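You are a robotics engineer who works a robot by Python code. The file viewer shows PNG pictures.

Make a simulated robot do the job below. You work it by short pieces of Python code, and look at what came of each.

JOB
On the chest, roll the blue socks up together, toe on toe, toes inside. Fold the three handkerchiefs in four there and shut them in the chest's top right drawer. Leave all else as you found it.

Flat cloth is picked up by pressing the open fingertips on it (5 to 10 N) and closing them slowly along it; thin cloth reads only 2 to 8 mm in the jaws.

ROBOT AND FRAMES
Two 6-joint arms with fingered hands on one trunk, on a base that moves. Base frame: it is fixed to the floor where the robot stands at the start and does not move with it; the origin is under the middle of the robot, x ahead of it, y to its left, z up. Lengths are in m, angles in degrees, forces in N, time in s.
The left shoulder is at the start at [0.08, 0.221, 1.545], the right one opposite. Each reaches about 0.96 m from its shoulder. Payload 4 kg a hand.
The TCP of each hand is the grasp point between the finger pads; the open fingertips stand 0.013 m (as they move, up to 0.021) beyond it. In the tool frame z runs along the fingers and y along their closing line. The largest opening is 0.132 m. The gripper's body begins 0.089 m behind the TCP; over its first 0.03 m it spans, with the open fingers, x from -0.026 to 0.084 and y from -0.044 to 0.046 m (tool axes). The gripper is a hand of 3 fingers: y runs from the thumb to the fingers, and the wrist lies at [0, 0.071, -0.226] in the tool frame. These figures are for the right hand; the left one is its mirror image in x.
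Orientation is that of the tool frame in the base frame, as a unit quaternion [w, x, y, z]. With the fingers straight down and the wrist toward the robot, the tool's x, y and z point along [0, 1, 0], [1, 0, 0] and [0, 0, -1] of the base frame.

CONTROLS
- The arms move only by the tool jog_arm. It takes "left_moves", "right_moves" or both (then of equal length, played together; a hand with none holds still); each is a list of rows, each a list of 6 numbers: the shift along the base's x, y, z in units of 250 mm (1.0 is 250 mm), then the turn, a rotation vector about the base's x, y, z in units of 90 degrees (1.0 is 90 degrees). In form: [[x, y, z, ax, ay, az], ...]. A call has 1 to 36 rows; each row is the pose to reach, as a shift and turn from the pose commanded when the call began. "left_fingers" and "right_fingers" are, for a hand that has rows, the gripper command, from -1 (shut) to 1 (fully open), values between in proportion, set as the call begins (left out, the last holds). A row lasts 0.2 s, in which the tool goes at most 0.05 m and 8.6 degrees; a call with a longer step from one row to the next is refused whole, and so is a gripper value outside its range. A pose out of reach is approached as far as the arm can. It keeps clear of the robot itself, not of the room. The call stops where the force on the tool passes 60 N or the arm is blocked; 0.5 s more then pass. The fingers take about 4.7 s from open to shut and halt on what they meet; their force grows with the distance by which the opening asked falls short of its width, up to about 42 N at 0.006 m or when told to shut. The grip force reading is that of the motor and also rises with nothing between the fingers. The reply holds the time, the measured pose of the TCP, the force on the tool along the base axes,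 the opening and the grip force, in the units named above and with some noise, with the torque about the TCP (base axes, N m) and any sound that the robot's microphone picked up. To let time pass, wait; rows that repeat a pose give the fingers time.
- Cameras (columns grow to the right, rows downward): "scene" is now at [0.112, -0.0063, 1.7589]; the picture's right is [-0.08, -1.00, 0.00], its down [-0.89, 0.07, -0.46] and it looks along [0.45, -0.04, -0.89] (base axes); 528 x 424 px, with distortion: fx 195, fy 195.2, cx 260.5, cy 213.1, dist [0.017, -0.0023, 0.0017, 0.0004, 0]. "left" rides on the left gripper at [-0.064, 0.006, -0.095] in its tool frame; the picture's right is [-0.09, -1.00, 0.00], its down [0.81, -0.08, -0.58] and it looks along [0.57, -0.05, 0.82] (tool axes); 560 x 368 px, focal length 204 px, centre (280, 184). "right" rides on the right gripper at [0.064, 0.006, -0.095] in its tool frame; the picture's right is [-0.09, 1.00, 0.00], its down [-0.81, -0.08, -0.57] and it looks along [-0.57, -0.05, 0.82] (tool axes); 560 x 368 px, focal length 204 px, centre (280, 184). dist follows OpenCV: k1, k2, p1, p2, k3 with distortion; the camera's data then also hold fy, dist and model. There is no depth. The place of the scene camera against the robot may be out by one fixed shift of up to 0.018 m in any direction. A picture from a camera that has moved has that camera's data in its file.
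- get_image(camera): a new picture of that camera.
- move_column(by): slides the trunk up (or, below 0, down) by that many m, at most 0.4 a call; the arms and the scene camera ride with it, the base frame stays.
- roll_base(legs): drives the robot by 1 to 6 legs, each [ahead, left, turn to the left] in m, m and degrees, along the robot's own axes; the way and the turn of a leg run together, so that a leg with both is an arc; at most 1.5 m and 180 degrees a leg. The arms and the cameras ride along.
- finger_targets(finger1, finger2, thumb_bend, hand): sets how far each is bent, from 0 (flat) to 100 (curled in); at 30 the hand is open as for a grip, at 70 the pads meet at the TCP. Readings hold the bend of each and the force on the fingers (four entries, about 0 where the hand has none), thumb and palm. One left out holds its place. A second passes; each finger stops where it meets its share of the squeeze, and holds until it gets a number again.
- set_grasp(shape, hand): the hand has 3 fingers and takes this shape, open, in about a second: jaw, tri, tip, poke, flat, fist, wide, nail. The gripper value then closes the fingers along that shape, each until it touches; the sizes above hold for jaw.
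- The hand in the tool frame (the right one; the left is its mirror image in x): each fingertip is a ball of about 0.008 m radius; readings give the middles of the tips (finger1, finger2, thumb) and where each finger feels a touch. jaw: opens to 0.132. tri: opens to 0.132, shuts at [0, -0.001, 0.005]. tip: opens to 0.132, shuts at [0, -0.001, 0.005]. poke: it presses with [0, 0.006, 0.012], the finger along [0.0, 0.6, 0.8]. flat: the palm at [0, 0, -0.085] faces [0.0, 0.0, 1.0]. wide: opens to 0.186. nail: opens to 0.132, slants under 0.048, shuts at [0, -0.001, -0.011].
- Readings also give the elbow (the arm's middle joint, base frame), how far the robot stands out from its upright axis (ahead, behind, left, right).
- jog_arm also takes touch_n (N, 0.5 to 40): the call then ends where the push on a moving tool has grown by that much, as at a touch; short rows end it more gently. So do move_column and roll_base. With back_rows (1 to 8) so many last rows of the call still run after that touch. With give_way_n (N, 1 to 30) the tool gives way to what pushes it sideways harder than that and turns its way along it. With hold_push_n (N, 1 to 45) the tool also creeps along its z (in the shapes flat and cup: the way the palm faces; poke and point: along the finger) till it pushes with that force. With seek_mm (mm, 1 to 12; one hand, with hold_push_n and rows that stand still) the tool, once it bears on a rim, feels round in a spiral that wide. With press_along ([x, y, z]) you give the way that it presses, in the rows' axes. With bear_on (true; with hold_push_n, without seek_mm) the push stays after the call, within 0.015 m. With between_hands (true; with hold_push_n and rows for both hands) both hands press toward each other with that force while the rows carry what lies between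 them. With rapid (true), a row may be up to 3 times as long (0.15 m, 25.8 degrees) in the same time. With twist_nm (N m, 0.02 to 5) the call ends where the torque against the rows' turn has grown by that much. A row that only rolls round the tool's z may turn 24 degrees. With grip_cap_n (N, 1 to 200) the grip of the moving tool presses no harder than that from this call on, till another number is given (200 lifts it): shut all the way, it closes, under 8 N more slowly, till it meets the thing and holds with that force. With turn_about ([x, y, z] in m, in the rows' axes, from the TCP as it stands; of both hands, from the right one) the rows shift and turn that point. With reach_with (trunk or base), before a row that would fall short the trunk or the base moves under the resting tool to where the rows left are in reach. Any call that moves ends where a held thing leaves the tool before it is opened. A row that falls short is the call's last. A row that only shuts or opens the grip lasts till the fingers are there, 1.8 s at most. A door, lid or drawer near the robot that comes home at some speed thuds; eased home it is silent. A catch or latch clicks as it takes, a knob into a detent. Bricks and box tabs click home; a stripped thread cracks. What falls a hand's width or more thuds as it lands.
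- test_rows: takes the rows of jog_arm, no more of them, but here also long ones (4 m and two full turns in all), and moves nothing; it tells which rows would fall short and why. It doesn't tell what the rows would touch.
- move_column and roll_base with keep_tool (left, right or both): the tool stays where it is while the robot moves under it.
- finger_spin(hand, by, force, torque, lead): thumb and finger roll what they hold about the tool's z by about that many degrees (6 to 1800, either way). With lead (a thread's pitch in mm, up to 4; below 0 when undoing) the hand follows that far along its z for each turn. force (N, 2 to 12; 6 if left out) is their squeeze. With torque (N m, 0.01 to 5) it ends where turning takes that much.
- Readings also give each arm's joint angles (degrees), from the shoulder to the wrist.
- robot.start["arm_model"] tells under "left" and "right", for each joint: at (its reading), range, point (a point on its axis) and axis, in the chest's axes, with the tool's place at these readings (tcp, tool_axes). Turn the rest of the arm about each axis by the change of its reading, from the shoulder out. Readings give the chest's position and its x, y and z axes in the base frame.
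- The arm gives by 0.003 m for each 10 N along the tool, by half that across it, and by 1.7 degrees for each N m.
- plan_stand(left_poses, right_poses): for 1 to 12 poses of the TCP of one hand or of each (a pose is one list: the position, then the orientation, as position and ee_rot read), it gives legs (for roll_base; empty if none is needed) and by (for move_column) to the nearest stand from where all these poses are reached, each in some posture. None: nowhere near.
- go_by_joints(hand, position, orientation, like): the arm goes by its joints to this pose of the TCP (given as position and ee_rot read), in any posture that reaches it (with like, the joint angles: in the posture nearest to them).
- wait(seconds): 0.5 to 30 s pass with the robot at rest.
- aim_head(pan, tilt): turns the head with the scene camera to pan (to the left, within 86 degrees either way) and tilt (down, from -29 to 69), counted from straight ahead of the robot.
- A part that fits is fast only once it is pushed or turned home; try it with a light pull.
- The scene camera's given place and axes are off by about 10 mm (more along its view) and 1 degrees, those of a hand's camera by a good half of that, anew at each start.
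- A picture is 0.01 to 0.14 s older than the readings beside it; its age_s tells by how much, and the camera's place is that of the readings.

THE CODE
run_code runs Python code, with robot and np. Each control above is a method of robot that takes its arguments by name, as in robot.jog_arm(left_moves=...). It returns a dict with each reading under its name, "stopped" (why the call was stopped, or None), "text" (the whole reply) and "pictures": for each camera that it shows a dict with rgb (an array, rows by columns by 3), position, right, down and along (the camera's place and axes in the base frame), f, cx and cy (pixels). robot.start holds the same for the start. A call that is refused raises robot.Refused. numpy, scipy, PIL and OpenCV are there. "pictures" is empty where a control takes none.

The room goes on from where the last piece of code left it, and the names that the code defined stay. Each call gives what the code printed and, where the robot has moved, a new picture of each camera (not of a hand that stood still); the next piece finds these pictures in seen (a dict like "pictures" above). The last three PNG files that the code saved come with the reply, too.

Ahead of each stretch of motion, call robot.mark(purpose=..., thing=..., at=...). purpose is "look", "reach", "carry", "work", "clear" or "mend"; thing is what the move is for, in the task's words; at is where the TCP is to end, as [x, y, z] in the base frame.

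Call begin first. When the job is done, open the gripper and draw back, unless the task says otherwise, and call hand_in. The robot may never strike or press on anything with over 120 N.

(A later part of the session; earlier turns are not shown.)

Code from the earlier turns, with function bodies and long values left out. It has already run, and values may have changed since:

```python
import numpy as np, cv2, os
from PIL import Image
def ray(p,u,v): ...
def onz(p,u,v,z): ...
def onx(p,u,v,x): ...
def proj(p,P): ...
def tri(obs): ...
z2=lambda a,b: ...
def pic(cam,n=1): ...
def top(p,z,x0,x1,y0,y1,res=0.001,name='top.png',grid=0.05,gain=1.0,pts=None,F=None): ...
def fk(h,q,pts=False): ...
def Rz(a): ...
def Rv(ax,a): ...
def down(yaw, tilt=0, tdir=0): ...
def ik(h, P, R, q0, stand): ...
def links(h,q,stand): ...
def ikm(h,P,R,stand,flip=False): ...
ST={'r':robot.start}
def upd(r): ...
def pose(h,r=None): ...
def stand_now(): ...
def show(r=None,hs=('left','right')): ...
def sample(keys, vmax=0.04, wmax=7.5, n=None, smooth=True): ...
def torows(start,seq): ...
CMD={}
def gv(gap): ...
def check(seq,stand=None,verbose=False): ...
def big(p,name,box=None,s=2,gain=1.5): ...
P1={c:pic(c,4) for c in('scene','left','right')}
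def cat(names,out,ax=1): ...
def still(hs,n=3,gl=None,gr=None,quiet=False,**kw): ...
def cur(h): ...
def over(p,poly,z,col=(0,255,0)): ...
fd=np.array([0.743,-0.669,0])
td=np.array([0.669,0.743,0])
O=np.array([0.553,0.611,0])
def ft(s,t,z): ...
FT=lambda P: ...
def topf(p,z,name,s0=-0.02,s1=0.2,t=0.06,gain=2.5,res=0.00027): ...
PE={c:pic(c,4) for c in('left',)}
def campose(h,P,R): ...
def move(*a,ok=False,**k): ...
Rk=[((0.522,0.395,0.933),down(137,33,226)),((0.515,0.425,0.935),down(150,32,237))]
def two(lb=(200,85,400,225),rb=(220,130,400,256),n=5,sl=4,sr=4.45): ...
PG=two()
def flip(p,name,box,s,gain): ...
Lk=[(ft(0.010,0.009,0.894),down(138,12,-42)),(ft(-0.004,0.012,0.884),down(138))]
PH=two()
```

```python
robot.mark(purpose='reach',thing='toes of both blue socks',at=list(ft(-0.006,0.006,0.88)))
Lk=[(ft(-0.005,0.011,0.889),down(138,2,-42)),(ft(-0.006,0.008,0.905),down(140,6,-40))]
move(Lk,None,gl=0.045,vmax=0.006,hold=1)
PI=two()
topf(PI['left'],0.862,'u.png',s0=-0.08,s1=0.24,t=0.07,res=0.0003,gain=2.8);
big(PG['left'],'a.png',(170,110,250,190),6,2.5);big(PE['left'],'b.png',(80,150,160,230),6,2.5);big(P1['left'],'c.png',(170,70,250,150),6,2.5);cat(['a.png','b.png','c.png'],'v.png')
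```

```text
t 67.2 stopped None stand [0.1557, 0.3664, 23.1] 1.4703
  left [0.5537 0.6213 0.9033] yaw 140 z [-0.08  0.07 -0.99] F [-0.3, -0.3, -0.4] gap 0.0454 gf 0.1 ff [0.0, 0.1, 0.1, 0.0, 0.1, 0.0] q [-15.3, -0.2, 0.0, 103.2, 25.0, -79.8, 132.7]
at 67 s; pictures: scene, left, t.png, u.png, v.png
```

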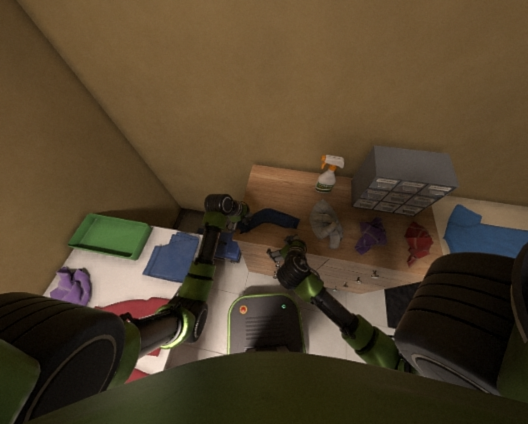

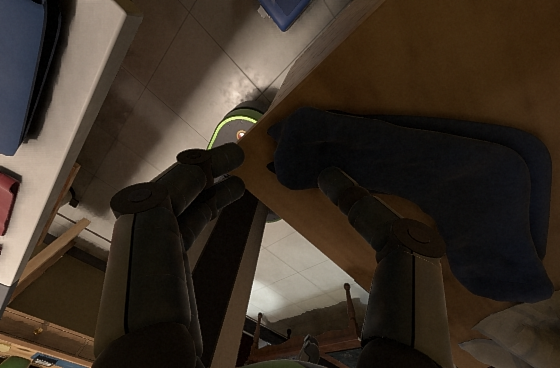

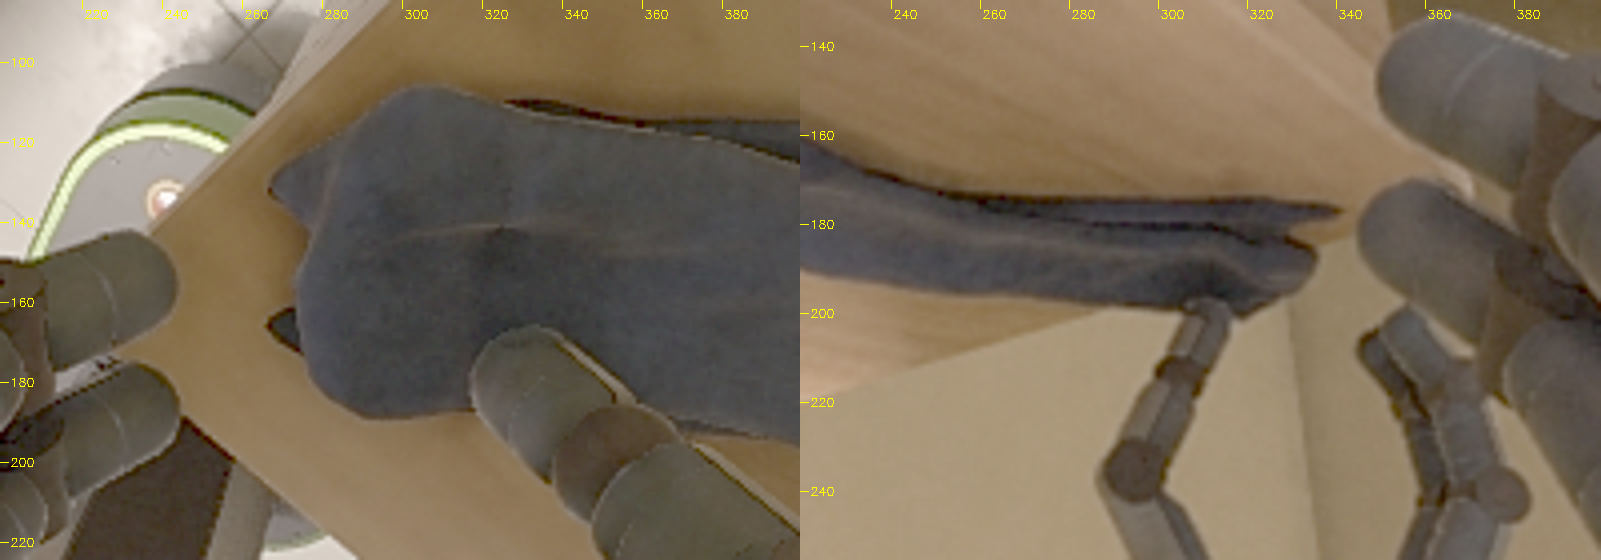

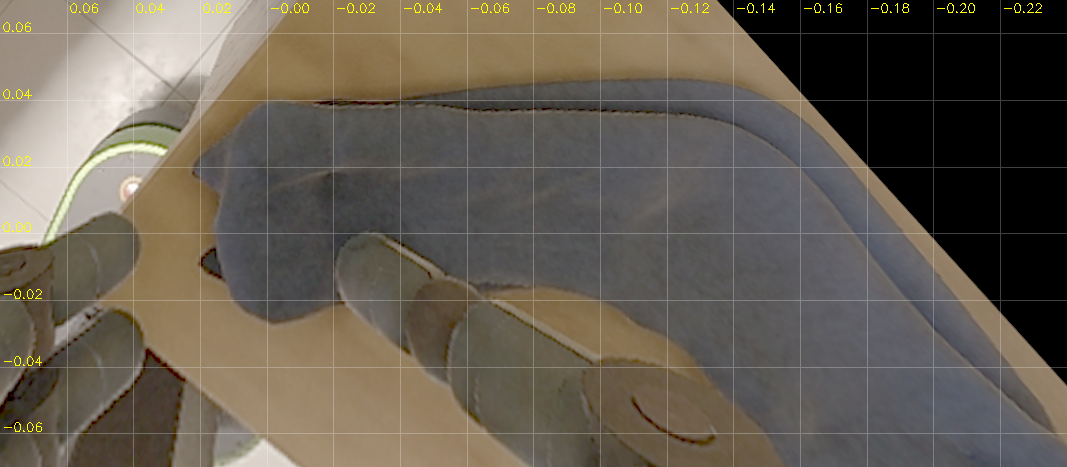

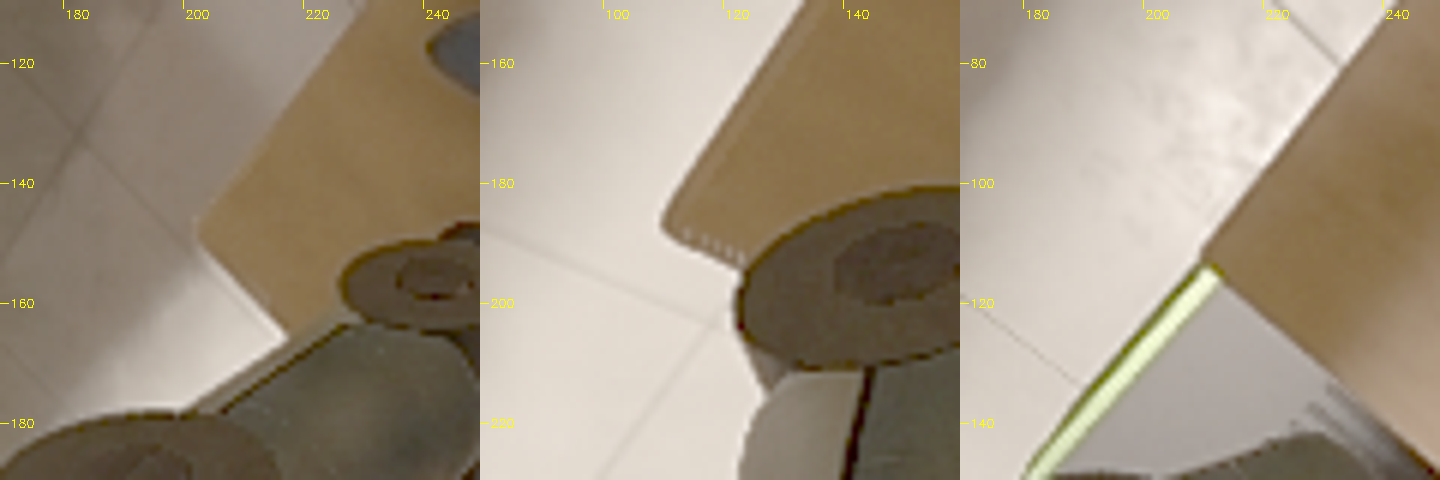

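```python
obs=[(PG['left'],202,147.5),(PE['left'],109,187),(P1['left'],209,112)]
X,e=tri(obs);print(X,e)
for z in(0.856,0.859):
    for o in obs:
        c=onz(*o,z);print(z,c,(c-O)@fd,(c-O)@td)
TH=lambda gap: np.array([0,-(gap/2+0.009),0.0043])
def tcp_for(tip,R,off): return np.array(tip)-R@off
st=stand_now()
for tilt in(-6,20,45,50):
    R=down(141,tilt,141);P=tcp_for((0.505,0.63,0.872),R,TH(0.045));q,e=ikm('left',P,R,st);print(tilt,P,q.round(0),round(e,4),links('left',q,st)[[3,5]].round(3).tolist())
```

```text
[0.4958 0.6391 0.855 ] [np.float64(0.0008902085508681379), np.float64(0.0016703715325297281), np.float64(0.0007980757954659162)]
0.856 [0.4963 0.6397 0.856 ] -0.061349838087700795 -0.016566578135312243
0.856 [0.4979 0.6376 0.856 ] -0.05876040412797371 -0.017083523525384187
0.856 [0.4959 0.6398 0.856 ] -0.06169891175064882 -0.01680683450864614
0.859 [0.4996 0.6393 0.859 ] -0.05860746654898965 -0.014631701421752895
0.859 [0.501  0.6378 0.859 ] -0.056589272847020367 -0.014916442004292563
0.859 [0.4972 0.6399 0.859 ] -0.06077304247461934 -0.01586365308289913
-6 [0.481  0.6494 0.8796] [ -9. -10.   0. 109.  27. -79. 126.] 0.0 [[0.112, 0.592, 1.095], [0.445, 0.679, 1.111]]
20 [0.4809 0.6496 0.8653] [  8. -17.   0. 105.  59. -72.  99.] 0.0 [[0.079, 0.562, 1.101], [0.369, 0.74, 1.053]]
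45 [0.4853 0.6459 0.8528] [ 21. -15.   0.  88.  87. -82.  73.] 0.0 [[0.097, 0.557, 1.099], [0.323, 0.778, 0.962]]
50 [0.4867 0.6448 0.8506] [ 23. -14.   0.  83.  92. -85.  69.] 0.0 [[0.104, 0.561, 1.097], [0.317, 0.782, 0.941]]
at 67 s; pictures: none, as the robot has not moved
```

```python
off=np.array([-0.0003,-0.0315,0.0043])
print(ST['r']['left_fingertips'])
R_=down(140,-6,140)
t0=ft(0.021,0.008,0.8735)
move([(tcp_for(t0+[0,0,0.012],R_,off),R_),(tcp_for(t0,R_,off),R_)],None,vmax=0.012)
r=still(['left'],4,hold_push_n=4,press_along=[0,0,-1])
P,R=cur('left');ta=P+R@off;print('thumb',ta,pose('left')[0]+R@off)
tb=np.array([0.505,0.633,ta[2]])
keys=[]
for f,tl in((0.25,-6),(0.5,-5),(0.62,1),(0.72,8),(0.80,15),(0.87,22),(0.93,29),(0.97,36),(1.0,43)):
    Rk_=down(141,tl,141);keys.append((tcp_for(ta+(tb-ta)*f,Rk_,off),Rk_))
if r['left_wrist_force'][2]>2:
    robot.mark(purpose='work',thing='slide the toes over the corner to grip them',at=list(keys[-1][0]))
    move(keys,None,vmax=0.011,wmax=6,hold_push_n=4,press_along=[0,0,-1])
    P,R=pose('left');print('thumb',P+R@off)
PJ=two(rb=(260,130,440,256))
```

```text
[[-0.0116, 0.0309, 0.0055], [0.0121, 0.0303, 0.0051], [-0.0004, -0.0311, 0.0041]]
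t 68.2 stopped None stand [0.1557, 0.3664, 23.1] 1.4704
  left [0.5499 0.623  0.8808] yaw 140 z [-0.08  0.06 -0.99] F [0.0, -0.4, 2.6] gap 0.0451 gf 0.0 ff [0.1, 0.0, 0.0, 0.0, 0.1, 0.0] q [-14.9, -1.0, 0.0, 100.3, 25.6, -76.5, 130.8]
t 69.4 stopped None stand [0.1557, 0.3664, 23.1] 1.4703
  left [0.5499 0.6226 0.8804] yaw 140 z [-0.08  0.06 -0.99] F [-0.2, 0.1, 3.4] gap 0.0454 gf 0.0 ff [0.1, 0.0, 0.0, 0.0, 0.0, 0.1] q [-14.9, -1.0, 0.0, 100.3, 25.6, -76.4, 130.7]
thumb [0.5737 0.6029 0.872 ] [0.5737 0.6029 0.8729]
t 72.7 stopped None stand [0.1557, 0.3664, 23.1] 1.4703
  left [0.4841 0.6497 0.8517] yaw 141 z [ 0.53 -0.43 -0.73] F [0.4, -1.3, 2.7] gap 0.0462 gf 0.0 ff [0.0, 0.0, 0.0, 0.0, 0.0, 0.0] q [21.5, -15.3, 0.0, 89.3, 85.3, -82.1, 74.7]
thumb [0.5044 0.6336 0.8702]
at 73 s; pictures: scene, left, t.png
```

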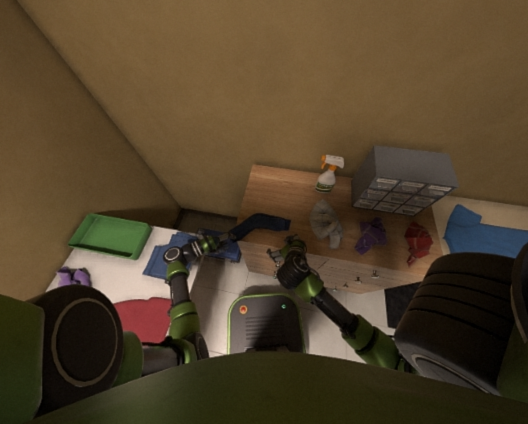

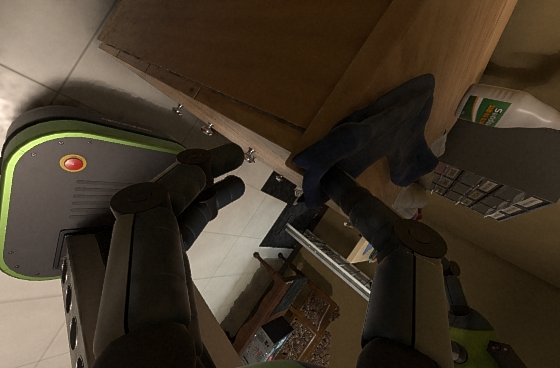

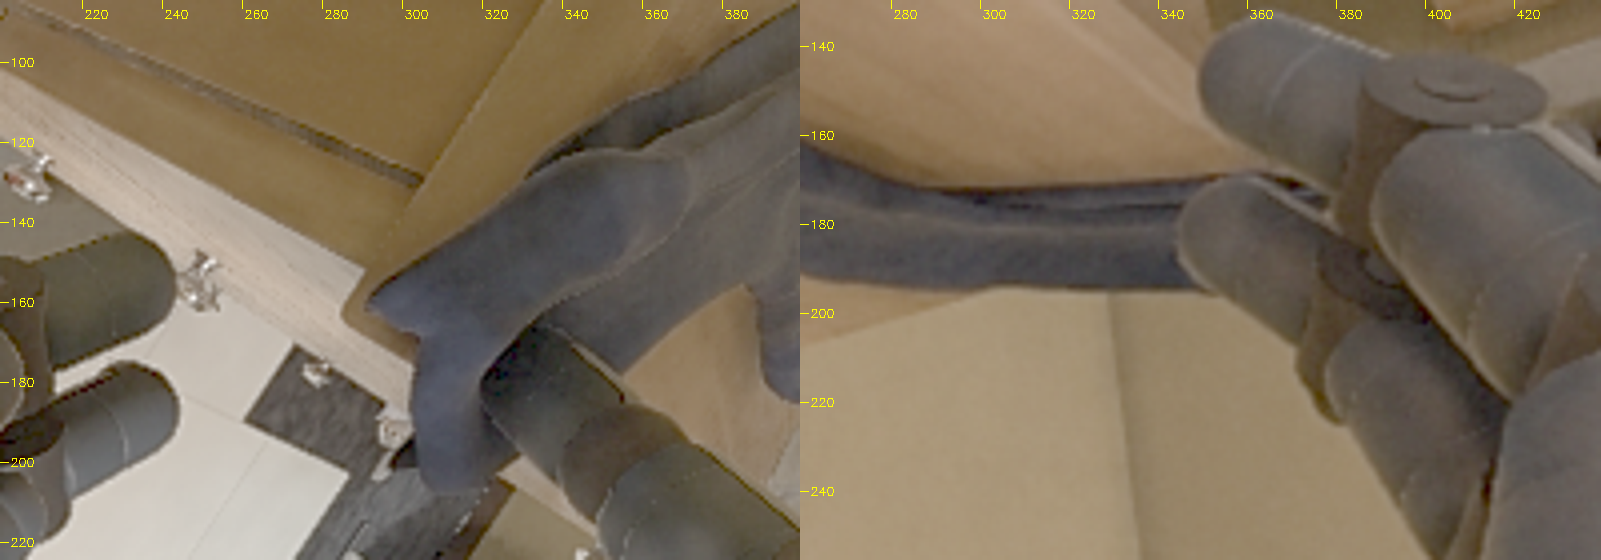

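```python
Lp=pic('left',12)
big(Lp,'t.png',(260,110,380,220),8,3.0)
th=np.array([0.5044,0.6336,0.87]);bd=np.array([np.cos(np.radians(141)),np.sin(np.radians(141)),0]);bt=np.array([bd[1],-bd[0],0])
for nm,(u,v) in dict(near=(297,200),far=(292,160),notch=(303,170)).items():
    for z in(0.858,0.862,0.868,0.875):
        c=onz(Lp,u,v,z);print(nm,z,c,'out %.4f lat %.4f'%((c-th)@bd,(c-th)@bt))
print(proj(Lp,[(0.497,0.639,0.858),(0.497,0.639,0.836),th]))
top(pic('scene',6),0.861,0.42,0.78,0.3,0.72,res=0.0005,name='u.png',gain=2);
```

```text
near 0.858 [0.482  0.6307 0.858 ] out 0.0155 lat -0.0164
near 0.862 [0.4812 0.6383 0.862 ] out 0.0210 lat -0.0109
near 0.868 [0.48   0.6498 0.868 ] out 0.0292 lat -0.0028
near 0.875 [0.4785 0.6632 0.875 ] out 0.0387 lat 0.0067
far 0.858 [0.4939 0.6616 0.858 ] out 0.0258 lat 0.0151
far 0.862 [0.4922 0.6672 0.862 ] out 0.0306 lat 0.0184
far 0.868 [0.4898 0.6755 0.868 ] out 0.0377 lat 0.0234
far 0.875 [0.4869 0.6853 0.875 ] out 0.0461 lat 0.0291
notch 0.858 [0.4961 0.6473 0.858 ] out 0.0150 lat 0.0054
notch 0.862 [0.4943 0.6538 0.862 ] out 0.0205 lat 0.0094
notch 0.868 [0.4917 0.6636 0.868 ] out 0.0288 lat 0.0153
notch 0.875 [0.4886 0.675  0.875 ] out 0.0384 lat 0.0222
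[[307.9086 175.442 ]
 [282.5176 160.4948]
 [333.404  178.9895]]
at 73 s; pictures: t.png, u.png
```

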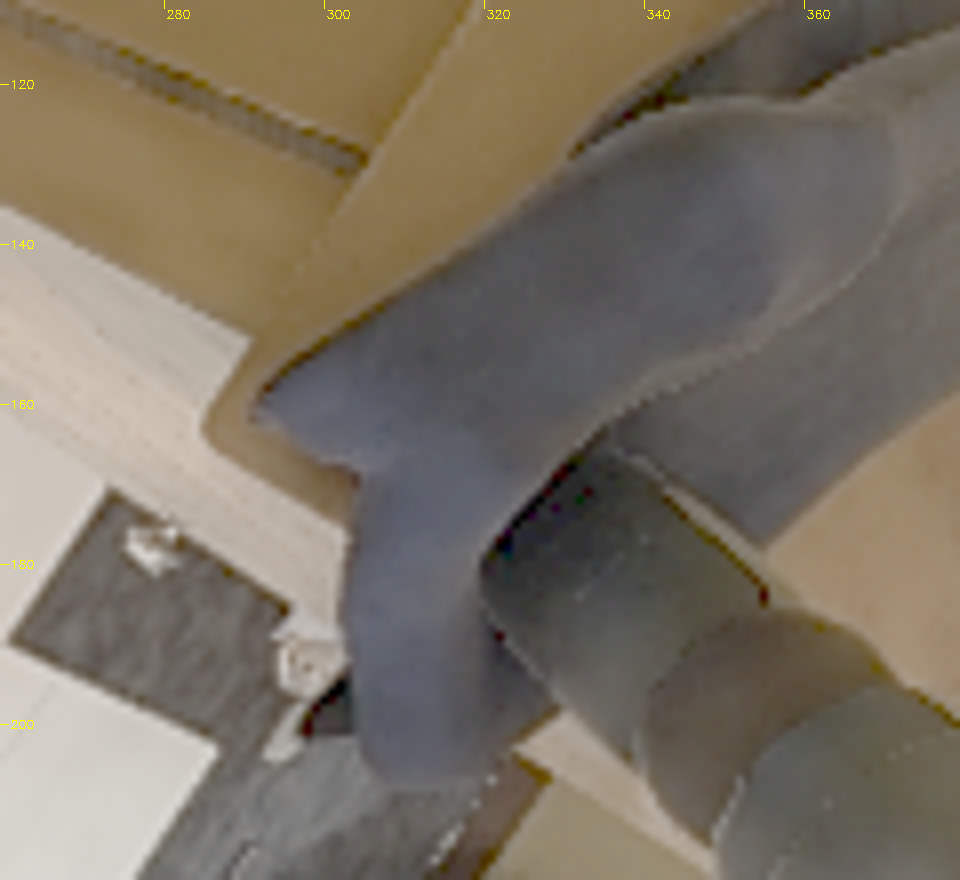

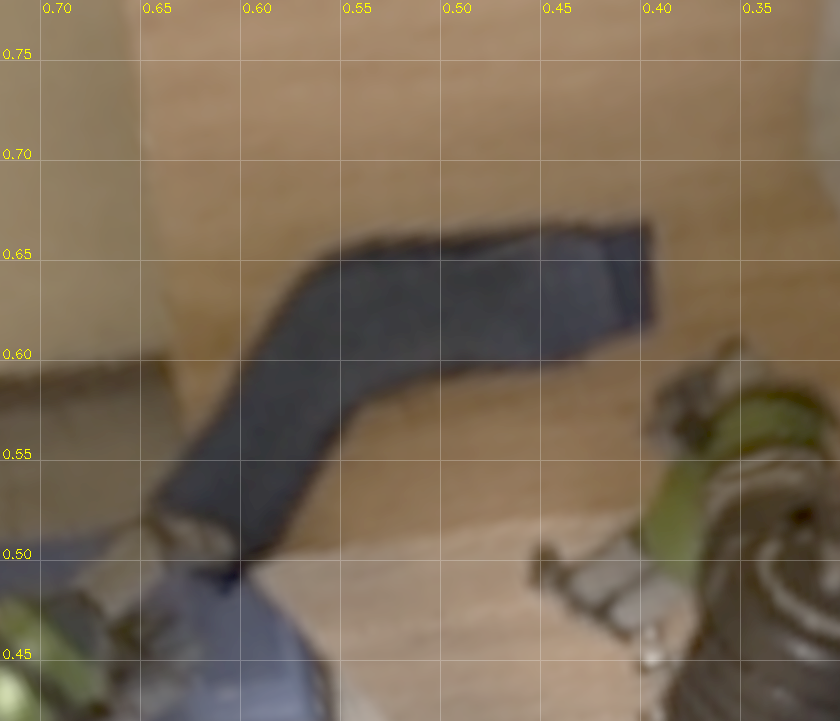

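```python
P,R=cur('left');R=down(141,45,141)
ta=np.array([0.5044,0.6336,0.8702])
up=np.array([0,0,1.])
move([(tcp_for(ta+0.008*up-0.003*bd,R,off),R),(tcp_for(ta+0.008*up-0.012*bd,R,off),R),(tcp_for(ta+0.0005*up-0.013*bd,R,off),R)],None,vmax=0.008,ok=True)
r=still(['left'],2,hold_push_n=4,press_along=[0,0,-1])
P,R=cur('left')
move([(P+0.0135*bd,R)],None,n=3,hold_push_n=4,press_along=[0,0,-1])
P,R=pose('left');print('thumb',P+R@off)
Lp=pic('left',8)
big(Lp,'t.png',(240,110,380,220),7,3.0)
```

```text
t 74.0 stopped None stand [0.1557, 0.3665, 23.1] 1.4704
  left [0.4939 0.6412 0.8517] yaw 141 z [ 0.54 -0.45 -0.71] F [-1.4, 0.1, 1.1] gap 0.0459 gf 0.1 ff [0.0, 0.1, 0.0, 0.0, 0.0, 0.0] q [19.2, -14.9, 0.0, 88.0, 87.4, -80.2, 73.9]
t 74.6 stopped None stand [0.1557, 0.3664, 23.1] 1.4704
  left [0.4941 0.6409 0.8512] yaw 141 z [ 0.55 -0.44 -0.71] F [-1.5, 0.5, 2.8] gap 0.0459 gf 0.1 ff [0.0, 0.1, 0.0, 0.0, 0.0, 0.0] q [19.2, -14.9, 0.0, 87.8, 87.5, -80.2, 73.7]
t 75.9 stopped None stand [0.1557, 0.3664, 23.1] 1.4704
  left [0.4842 0.6489 0.8506] yaw 141 z [ 0.55 -0.44 -0.71] F [1.2, -1.7, 4.7] gap 0.0462 gf 0.0 ff [0.1, 0.0, 0.1, 0.0, 0.0, 0.0] q [22.1, -15.0, 0.0, 87.7, 86.8, -83.1, 73.2]
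thumb [0.5041 0.6332 0.8698]
at 76 s; pictures: scene, t.png
```

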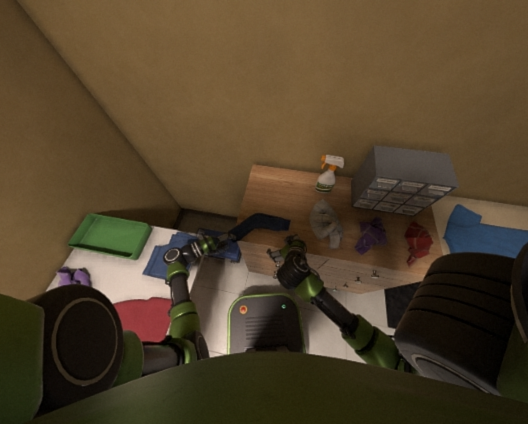

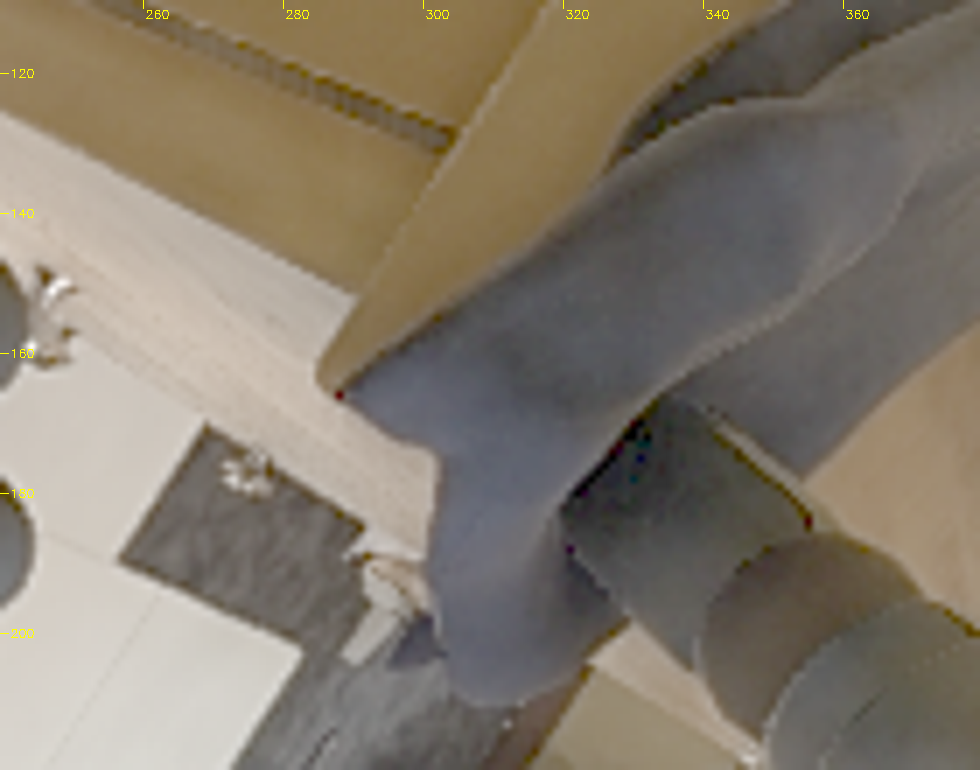

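```python
def rows_abs(seqs,gl=None,gr=None,quiet=False,ok=False,**kw):
    args={};
    for h,sq in seqs.items(): args[h+'_moves']=torows(cur(h),sq)
    if gl is not None: args['left_fingers']=gv(gl)
    if gr is not None: args['right_fingers']=gv(gr)
    r=upd(robot.jog_arm(**args,**kw))
    for h in seqs:
        if r['stopped'] or 'hold_push_n' in kw or 'out of reach' in r['text']: CMD.pop(h,None)
        else: CMD[h]=seqs[h][-1]
    if not quiet: show(r,list(seqs))
    if 'out of reach' in r['text']: raise RuntimeError('fell short')
    if r['stopped'] and not ok and 'touch_n' not in kw: raise RuntimeError(r['stopped'])
    return r
P,R=cur('left');Pm=pose('left')[0]
sq=[(Pm-R[:,1]*0.022*min(1,(k+1)/7)+up*0.005*min(1,(k+1)/2),R) for k in range(10)]
r=rows_abs({'left':sq},gl=0,grip_cap_n=20)
print(r['left_fingertips'])
Lp=pic('left',8)
big(Lp,'t.png',(220,110,380,220),7,3.0)
```

```text
t 78.6 stopped None stand [0.1557, 0.3665, 23.1] 1.4703
  left [0.4945 0.6408 0.8692] yaw 141 z [ 0.54 -0.44 -0.72] F [-4.4, 4.1, -4.1] gap 0.0182 gf 4.7 ff [4.8, 2.4, 0.0, 0.1, 0.0, 0.1] q [18.7, -16.0, 0.0, 92.4, 86.6, -79.8, 77.3]
  * left_touch: [[-0.0066, 0.0091, 0.0152], [0.0067, 0.0009, 0.0147], -]
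[[-0.0116, 0.0102, 0.0062], [0.0121, 0.002, 0.0034], [0.0005, -0.0262, 0.0021]]
at 79 s; pictures: scene, left, t.png
```

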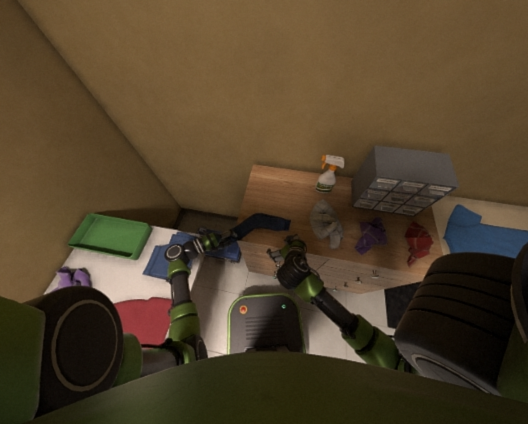

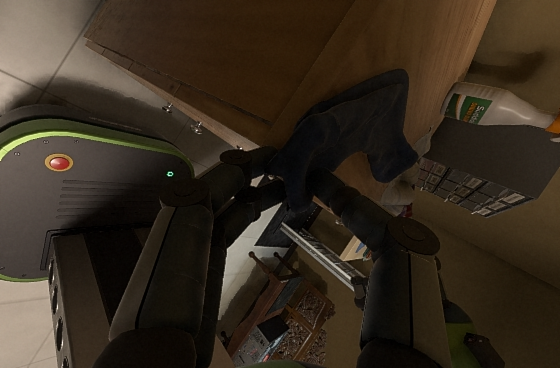

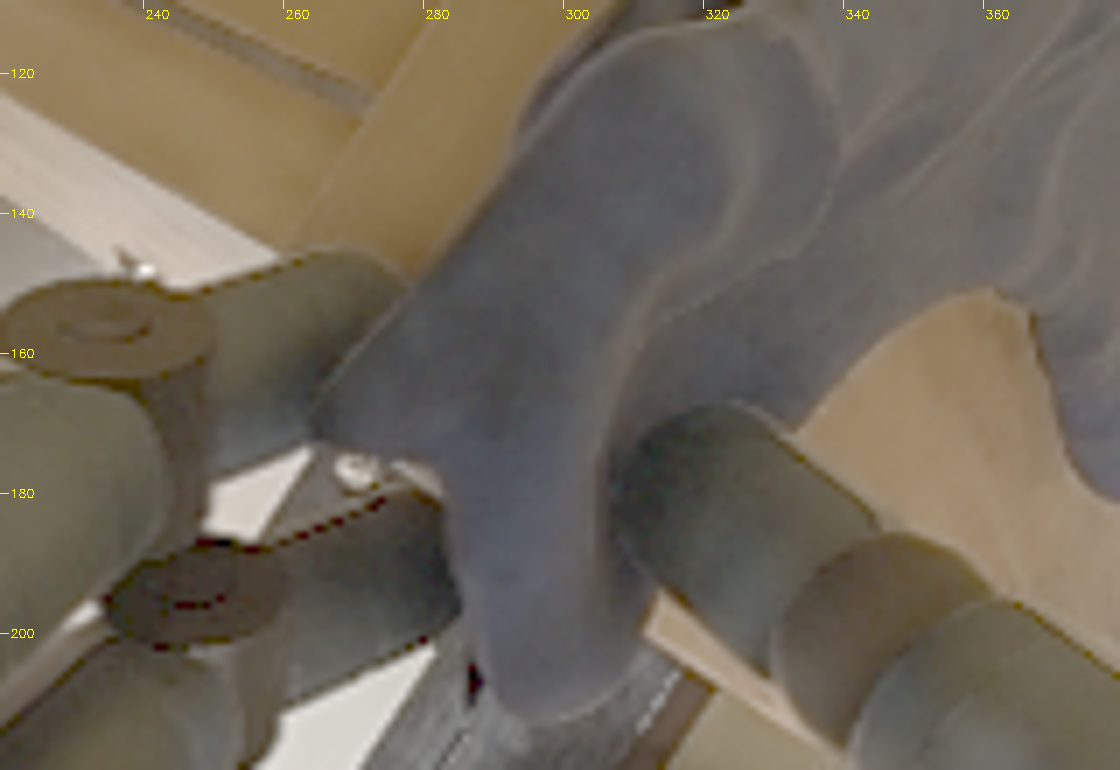

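```python
P,R=pose('left')
sq=[(P+up*0.005+bd*0.001,R),(P+up*0.009-bd*0.002,R),(P+up*0.009-bd*0.006,R)]+[(P+up*0.009-bd*0.007,R)]*4
r=rows_abs({'left':sq},gl=0,grip_cap_n=20)
print(r['left_fingertips'])
Lp=pic('left',8)
big(Lp,'t.png',(220,110,380,220),7,3.0)
```

```text
t 82.8 stopped None stand [0.1556, 0.3665, 23.1] 1.4703
  left [0.4985 0.6412 0.8792] yaw 141 z [ 0.54 -0.43 -0.72] F [-7.7, 12.5, -2.8] gap 0.007 gf 5.1 ff [14.2, 0.0, 0.0, 0.0, 0.0, 0.1] q [17.7, -16.4, 0.0, 94.7, 86.1, -78.5, 79.0]
  * left_touch: [[-0.0076, 0.0113, 0.0176], -, -]
[[-0.0119, 0.0106, 0.0085], [0.0123, -0.0034, 0.0046], [0.0002, -0.02, 0.0033]]
at 83 s; pictures: scene, left, t.png
```

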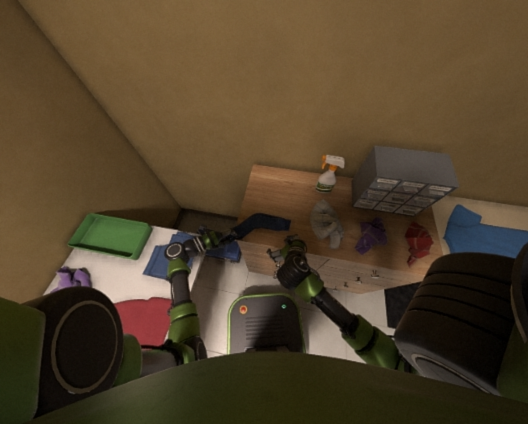

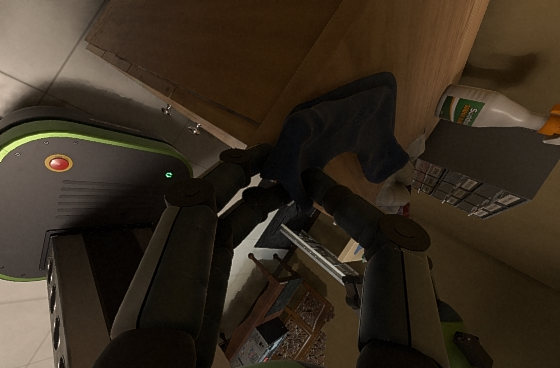

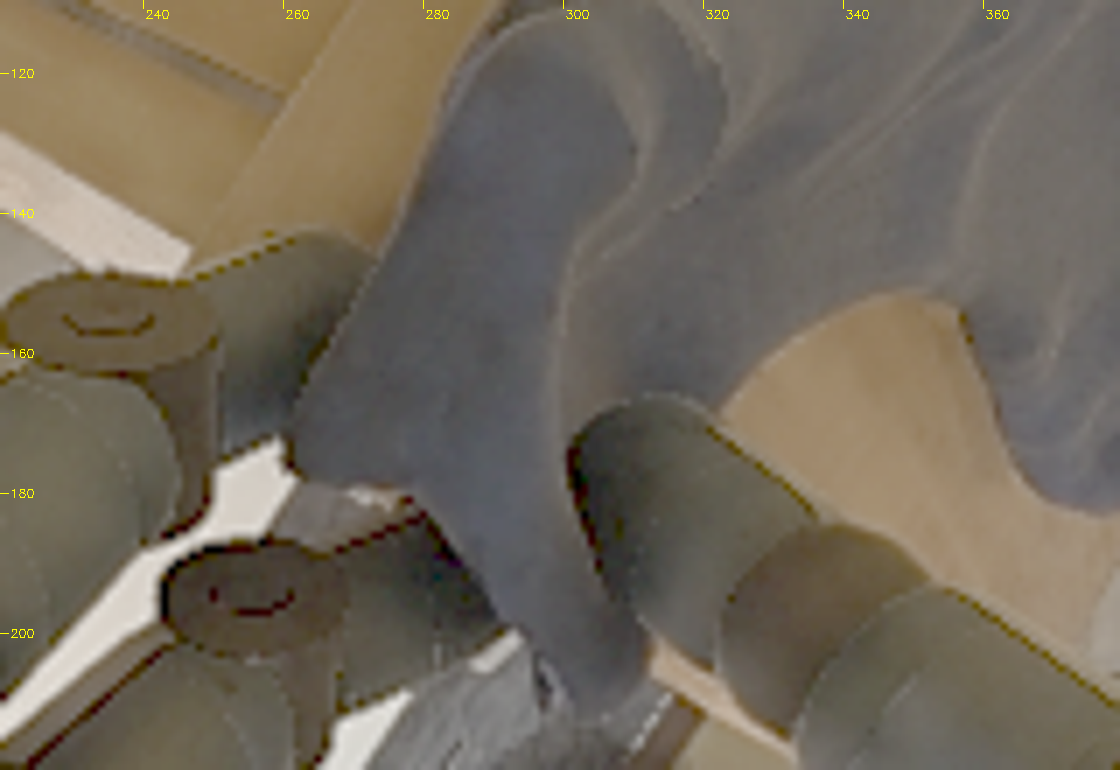

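```python
P,R=pose('left')
e=np.array([-0.001,0.005,0])
sq=[(P+e+up*0.002,R),(P+e+up*0.007,R)]+[(P+e*0.6+up*0.010,R)]*4
r=rows_abs({'left':sq},gl=0,grip_cap_n=20)
print(r['left_fingertips'])
Lp=pic('left',8)
big(Lp,'t.png',(220,100,380,220),7,3.0)
```

```text
t 87.3 stopped None stand [0.1557, 0.3665, 23.1] 1.4703
  left [0.4982 0.641  0.8891] yaw 141 z [ 0.54 -0.44 -0.71] F [-0.4, -1.4, -2.1] gap 0.0 gf 19.9 ff [0.0, 0.0, 0.1, 0.1, 0.0, 0.0] q [18.5, -16.5, 0.0, 96.0, 86.2, -79.9, 80.6]
[[-0.0117, 0.0007, 0.0066], [0.0122, 0.0024, 0.0065], [-0.0007, -0.0129, 0.0042]]
at 87 s; pictures: scene, left, t.png
```

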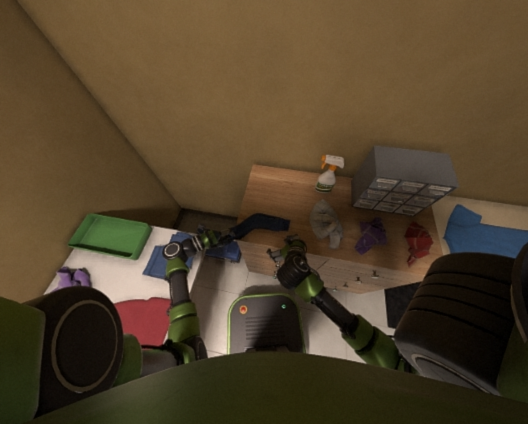

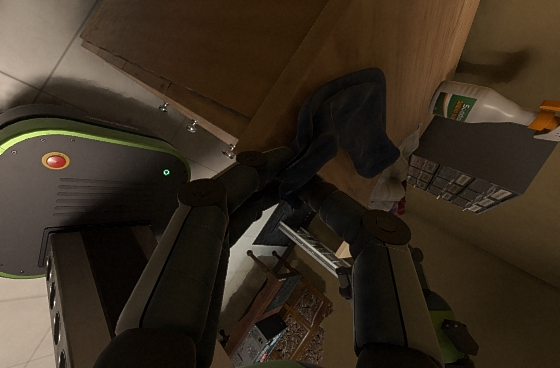

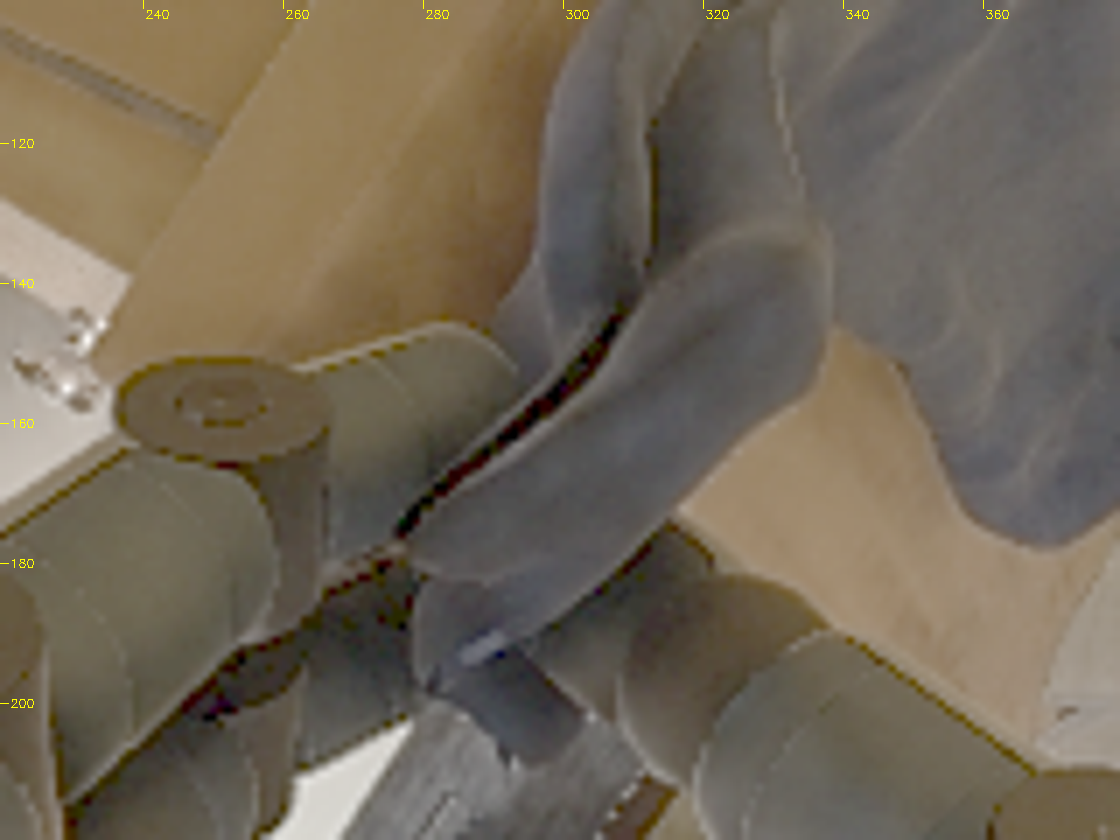

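```python
def az(a): return np.array([np.cos(np.radians(a)),np.sin(np.radians(a)),0])
g=az(-30);ax=az(60)
P,R=cur('left');po=np.array([0,-0.006,0.005]);c0=P+R@po;print(c0)
keys=[]
for ang,ds,z in((15,0.002,0.891),(30,0.005,0.893),(45,0.010,0.895),(60,0.018,0.896),(75,0.028,0.895),(90,0.040,0.892)):
    Rk_=Rv(ax,ang)@R;c=c0+ds*g;c[2]=z;keys.append((c-Rk_@po,Rk_))
robot.mark(purpose='work',thing='roll the blue socks from the toes',at=list(keys[-1][0]))
move(keys,None,dry=True)
move(keys,None,vmax=0.015,wmax=7)
PK=two(lb=(180,60,400,225),sl=3.5,rb=(260,130,400,240),sr=5.25)
```

```text
[0.5042 0.6364 0.8902]
left rows 14 max err 0.0000 at 1 end err 0.0000 min [ -24.  -16.    0.   71.    5. -101.   86.] max [ 16.  21.   0. 109.  81. -74. 151.] elbow [0.309  0.5969 1.1339]
every row is in reach
left fingertips at the last pose, as now bent (base frame): [[0.542, 0.629, 0.893], [0.528, 0.609, 0.898], [0.543, 0.613, 0.888]]
t 91.1 stopped None stand [0.1557, 0.3664, 23.1] 1.4703
  left [0.54   0.6168 0.8997] yaw 141 z [-0.67  0.26 -0.69] F [-0.8, 0.4, 1.0] gap 0.0 gf 20.4 ff [0.1, 0.1, 0.0, 0.0, 0.1, 0.1] q [-24.3, 20.3, 0.0, 71.8, 5.3, -101.1, 151.6]
at 91 s; pictures: scene, left, t.png
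```

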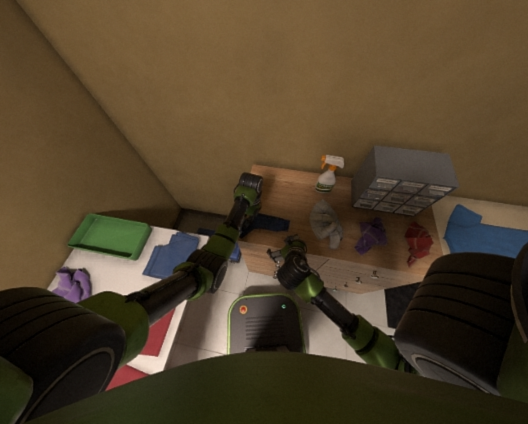

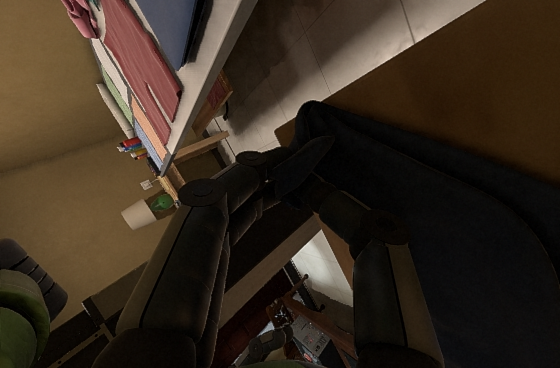

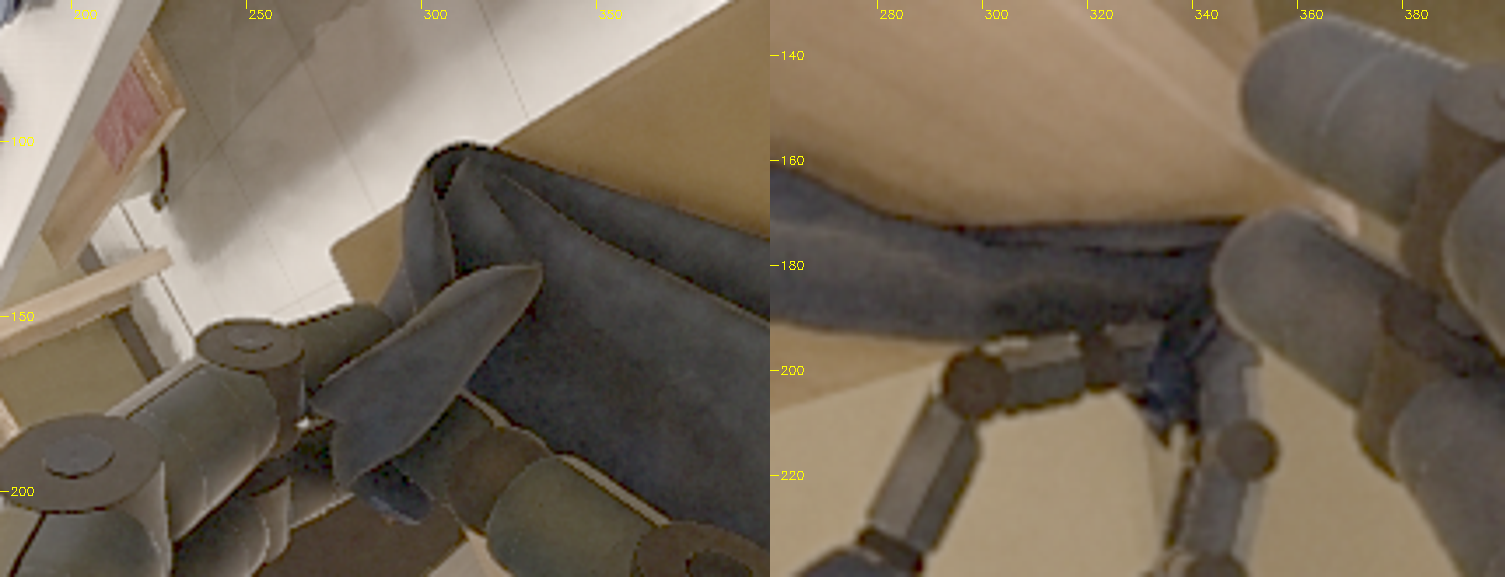

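```python
P,R=cur('left')
move([(P+0.012*g-0.001*up,R),(P+0.023*g-0.005*up,R)],None,vmax=0.01)
PL0=two(lb=(180,60,400,225),sl=3.5,rb=(260,130,400,240),sr=5.25); os.rename('t.png','s.png')
P,R=cur('left')
sq=[(P+0.0005*k*up,R) for k in(1,2,3)]+[(P+0.0015*up+g*0.006*k,R) for k in(1,2,3)]
rows_abs({'left':sq},gl=0.016,ok=True)
PL=two(lb=(180,60,400,225),sl=3.5,rb=(260,130,400,240),sr=5.25)
```

```text
t 92.1 stopped None stand [0.1557, 0.3664, 23.1] 1.4703
  left [0.5593 0.605  0.8939] yaw 141 z [-0.67  0.26 -0.69] F [-0.7, 0.5, 0.9] gap 0.0 gf 20.0 ff [0.1, 0.0, 0.1, 0.0, 0.1, 0.1] q [-25.5, 24.0, 0.0, 65.3, 5.5, -98.2, 152.5]
t 94.5 stopped None stand [0.1557, 0.3664, 23.1] 1.4703
  left [0.5752 0.596  0.8953] yaw 141 z [-0.67  0.26 -0.69] F [-0.8, 0.1, 1.1] gap 0.0182 gf 0.0 ff [0.0, 0.0, 0.1, 0.0, 0.1, 0.1] q [-26.4, 27.1, 0.0, 60.7, 5.6, -96.5, 153.2]
at 94 s; pictures: scene, left, s.png, t.png
```

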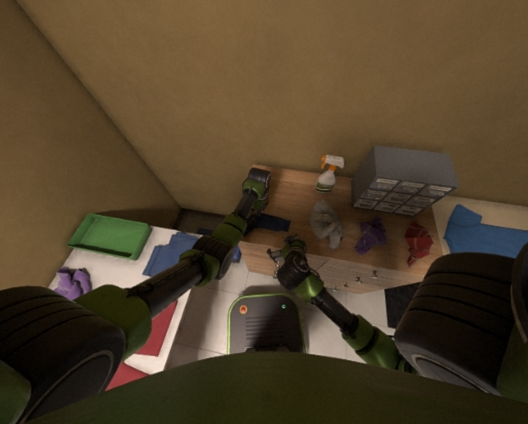

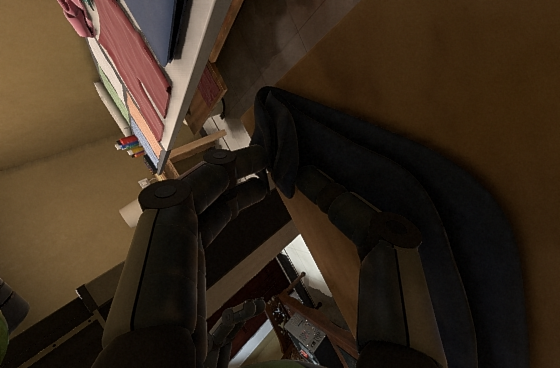

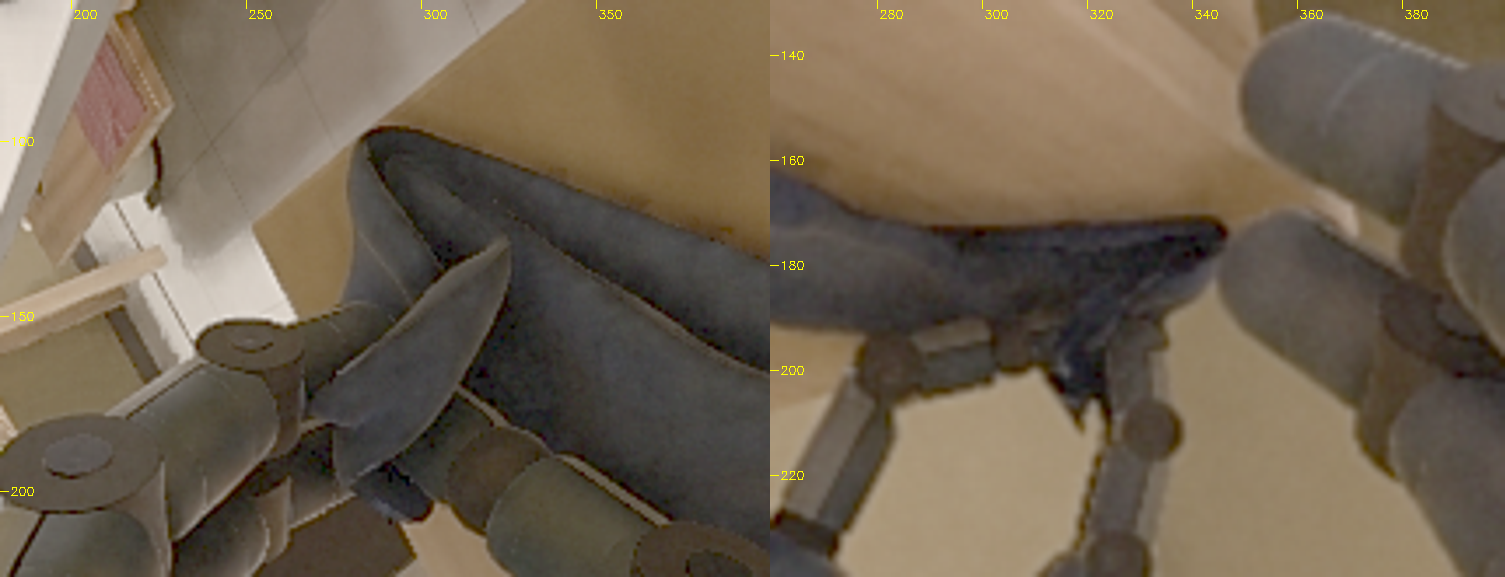

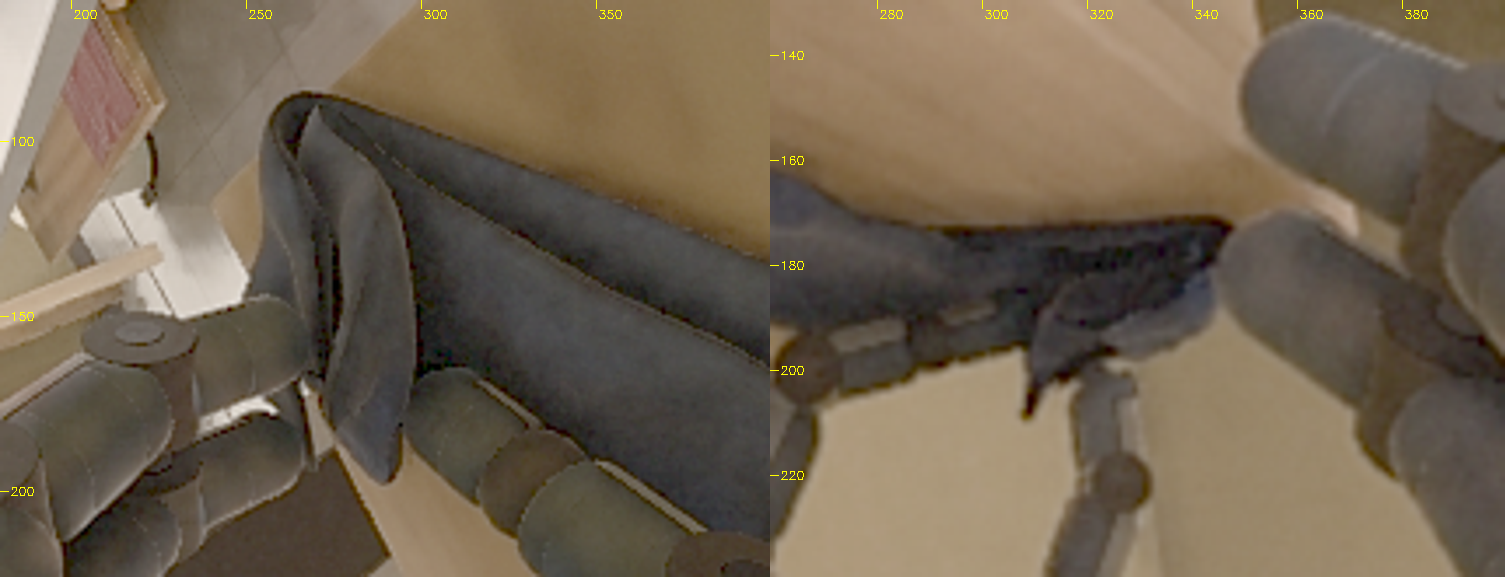

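```python
C0=np.array([0.497,0.639,0])
def gs(c): return 'g %.4f a %.4f z %.4f'%((c-C0)@g,(c-C0)@ax,c[2])
def ga(s,a,z): return C0+s*g+a*ax+z*up
Lp,Rp=PL['left'],PL['right']
for z in(0.861,0.866,0.871): print('fold far',gs(onz(Lp,257,93,z)),'| near',gs(onz(Rp,347,174,z)))
print('ear',gs(tri([(Lp,290,197),(Rp,308.5,209)])[0]),tri([(Lp,290,197),(Rp,308.5,209)])[1])
P,R=pose('left')
for t in ST['r']['left_fingertips']: print(gs(P+R@t))
FG=lambda P: C0+P[:,:1]*ax+(-P[:,1:2])*g+np.c_[np.zeros((len(P),2)),P[:,2]]
def topg(p,z,name,s0=-0.02,s1=0.24,a0=-0.12,a1=0.07,gain=2.8,res=0.0003): return top(p,z,a0,a1,-s1,-s0,res=res,name=name,grid=0.02,gain=gain,F=FG)
topg(Lp,0.861,'a.png');topg(Rp,0.861,'b.png');cat(['a.png','b.png'],'t.png')
flip(pic('right',12),'u.png',(250,150,370,230),8,2.8)
```

```text
fold far g 0.0303 a 0.0286 z 0.8610 | near g 0.0423 a -0.0188 z 0.8610
fold far g 0.0367 a 0.0311 z 0.8660 | near g 0.0453 a -0.0296 z 0.8660
fold far g 0.0431 a 0.0336 z 0.8710 | near g 0.0483 a -0.0404 z 0.8710
ear g 0.0989 a 0.0010 z 0.9016 [np.float64(0.0022251739226566585), np.float64(0.002225173922656434)]
g 0.0750 a 0.0145 z 0.9022
g 0.0743 a -0.0088 z 0.9039
g 0.0981 a -0.0007 z 0.8807
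at 94 s; pictures: t.png, u.png
```

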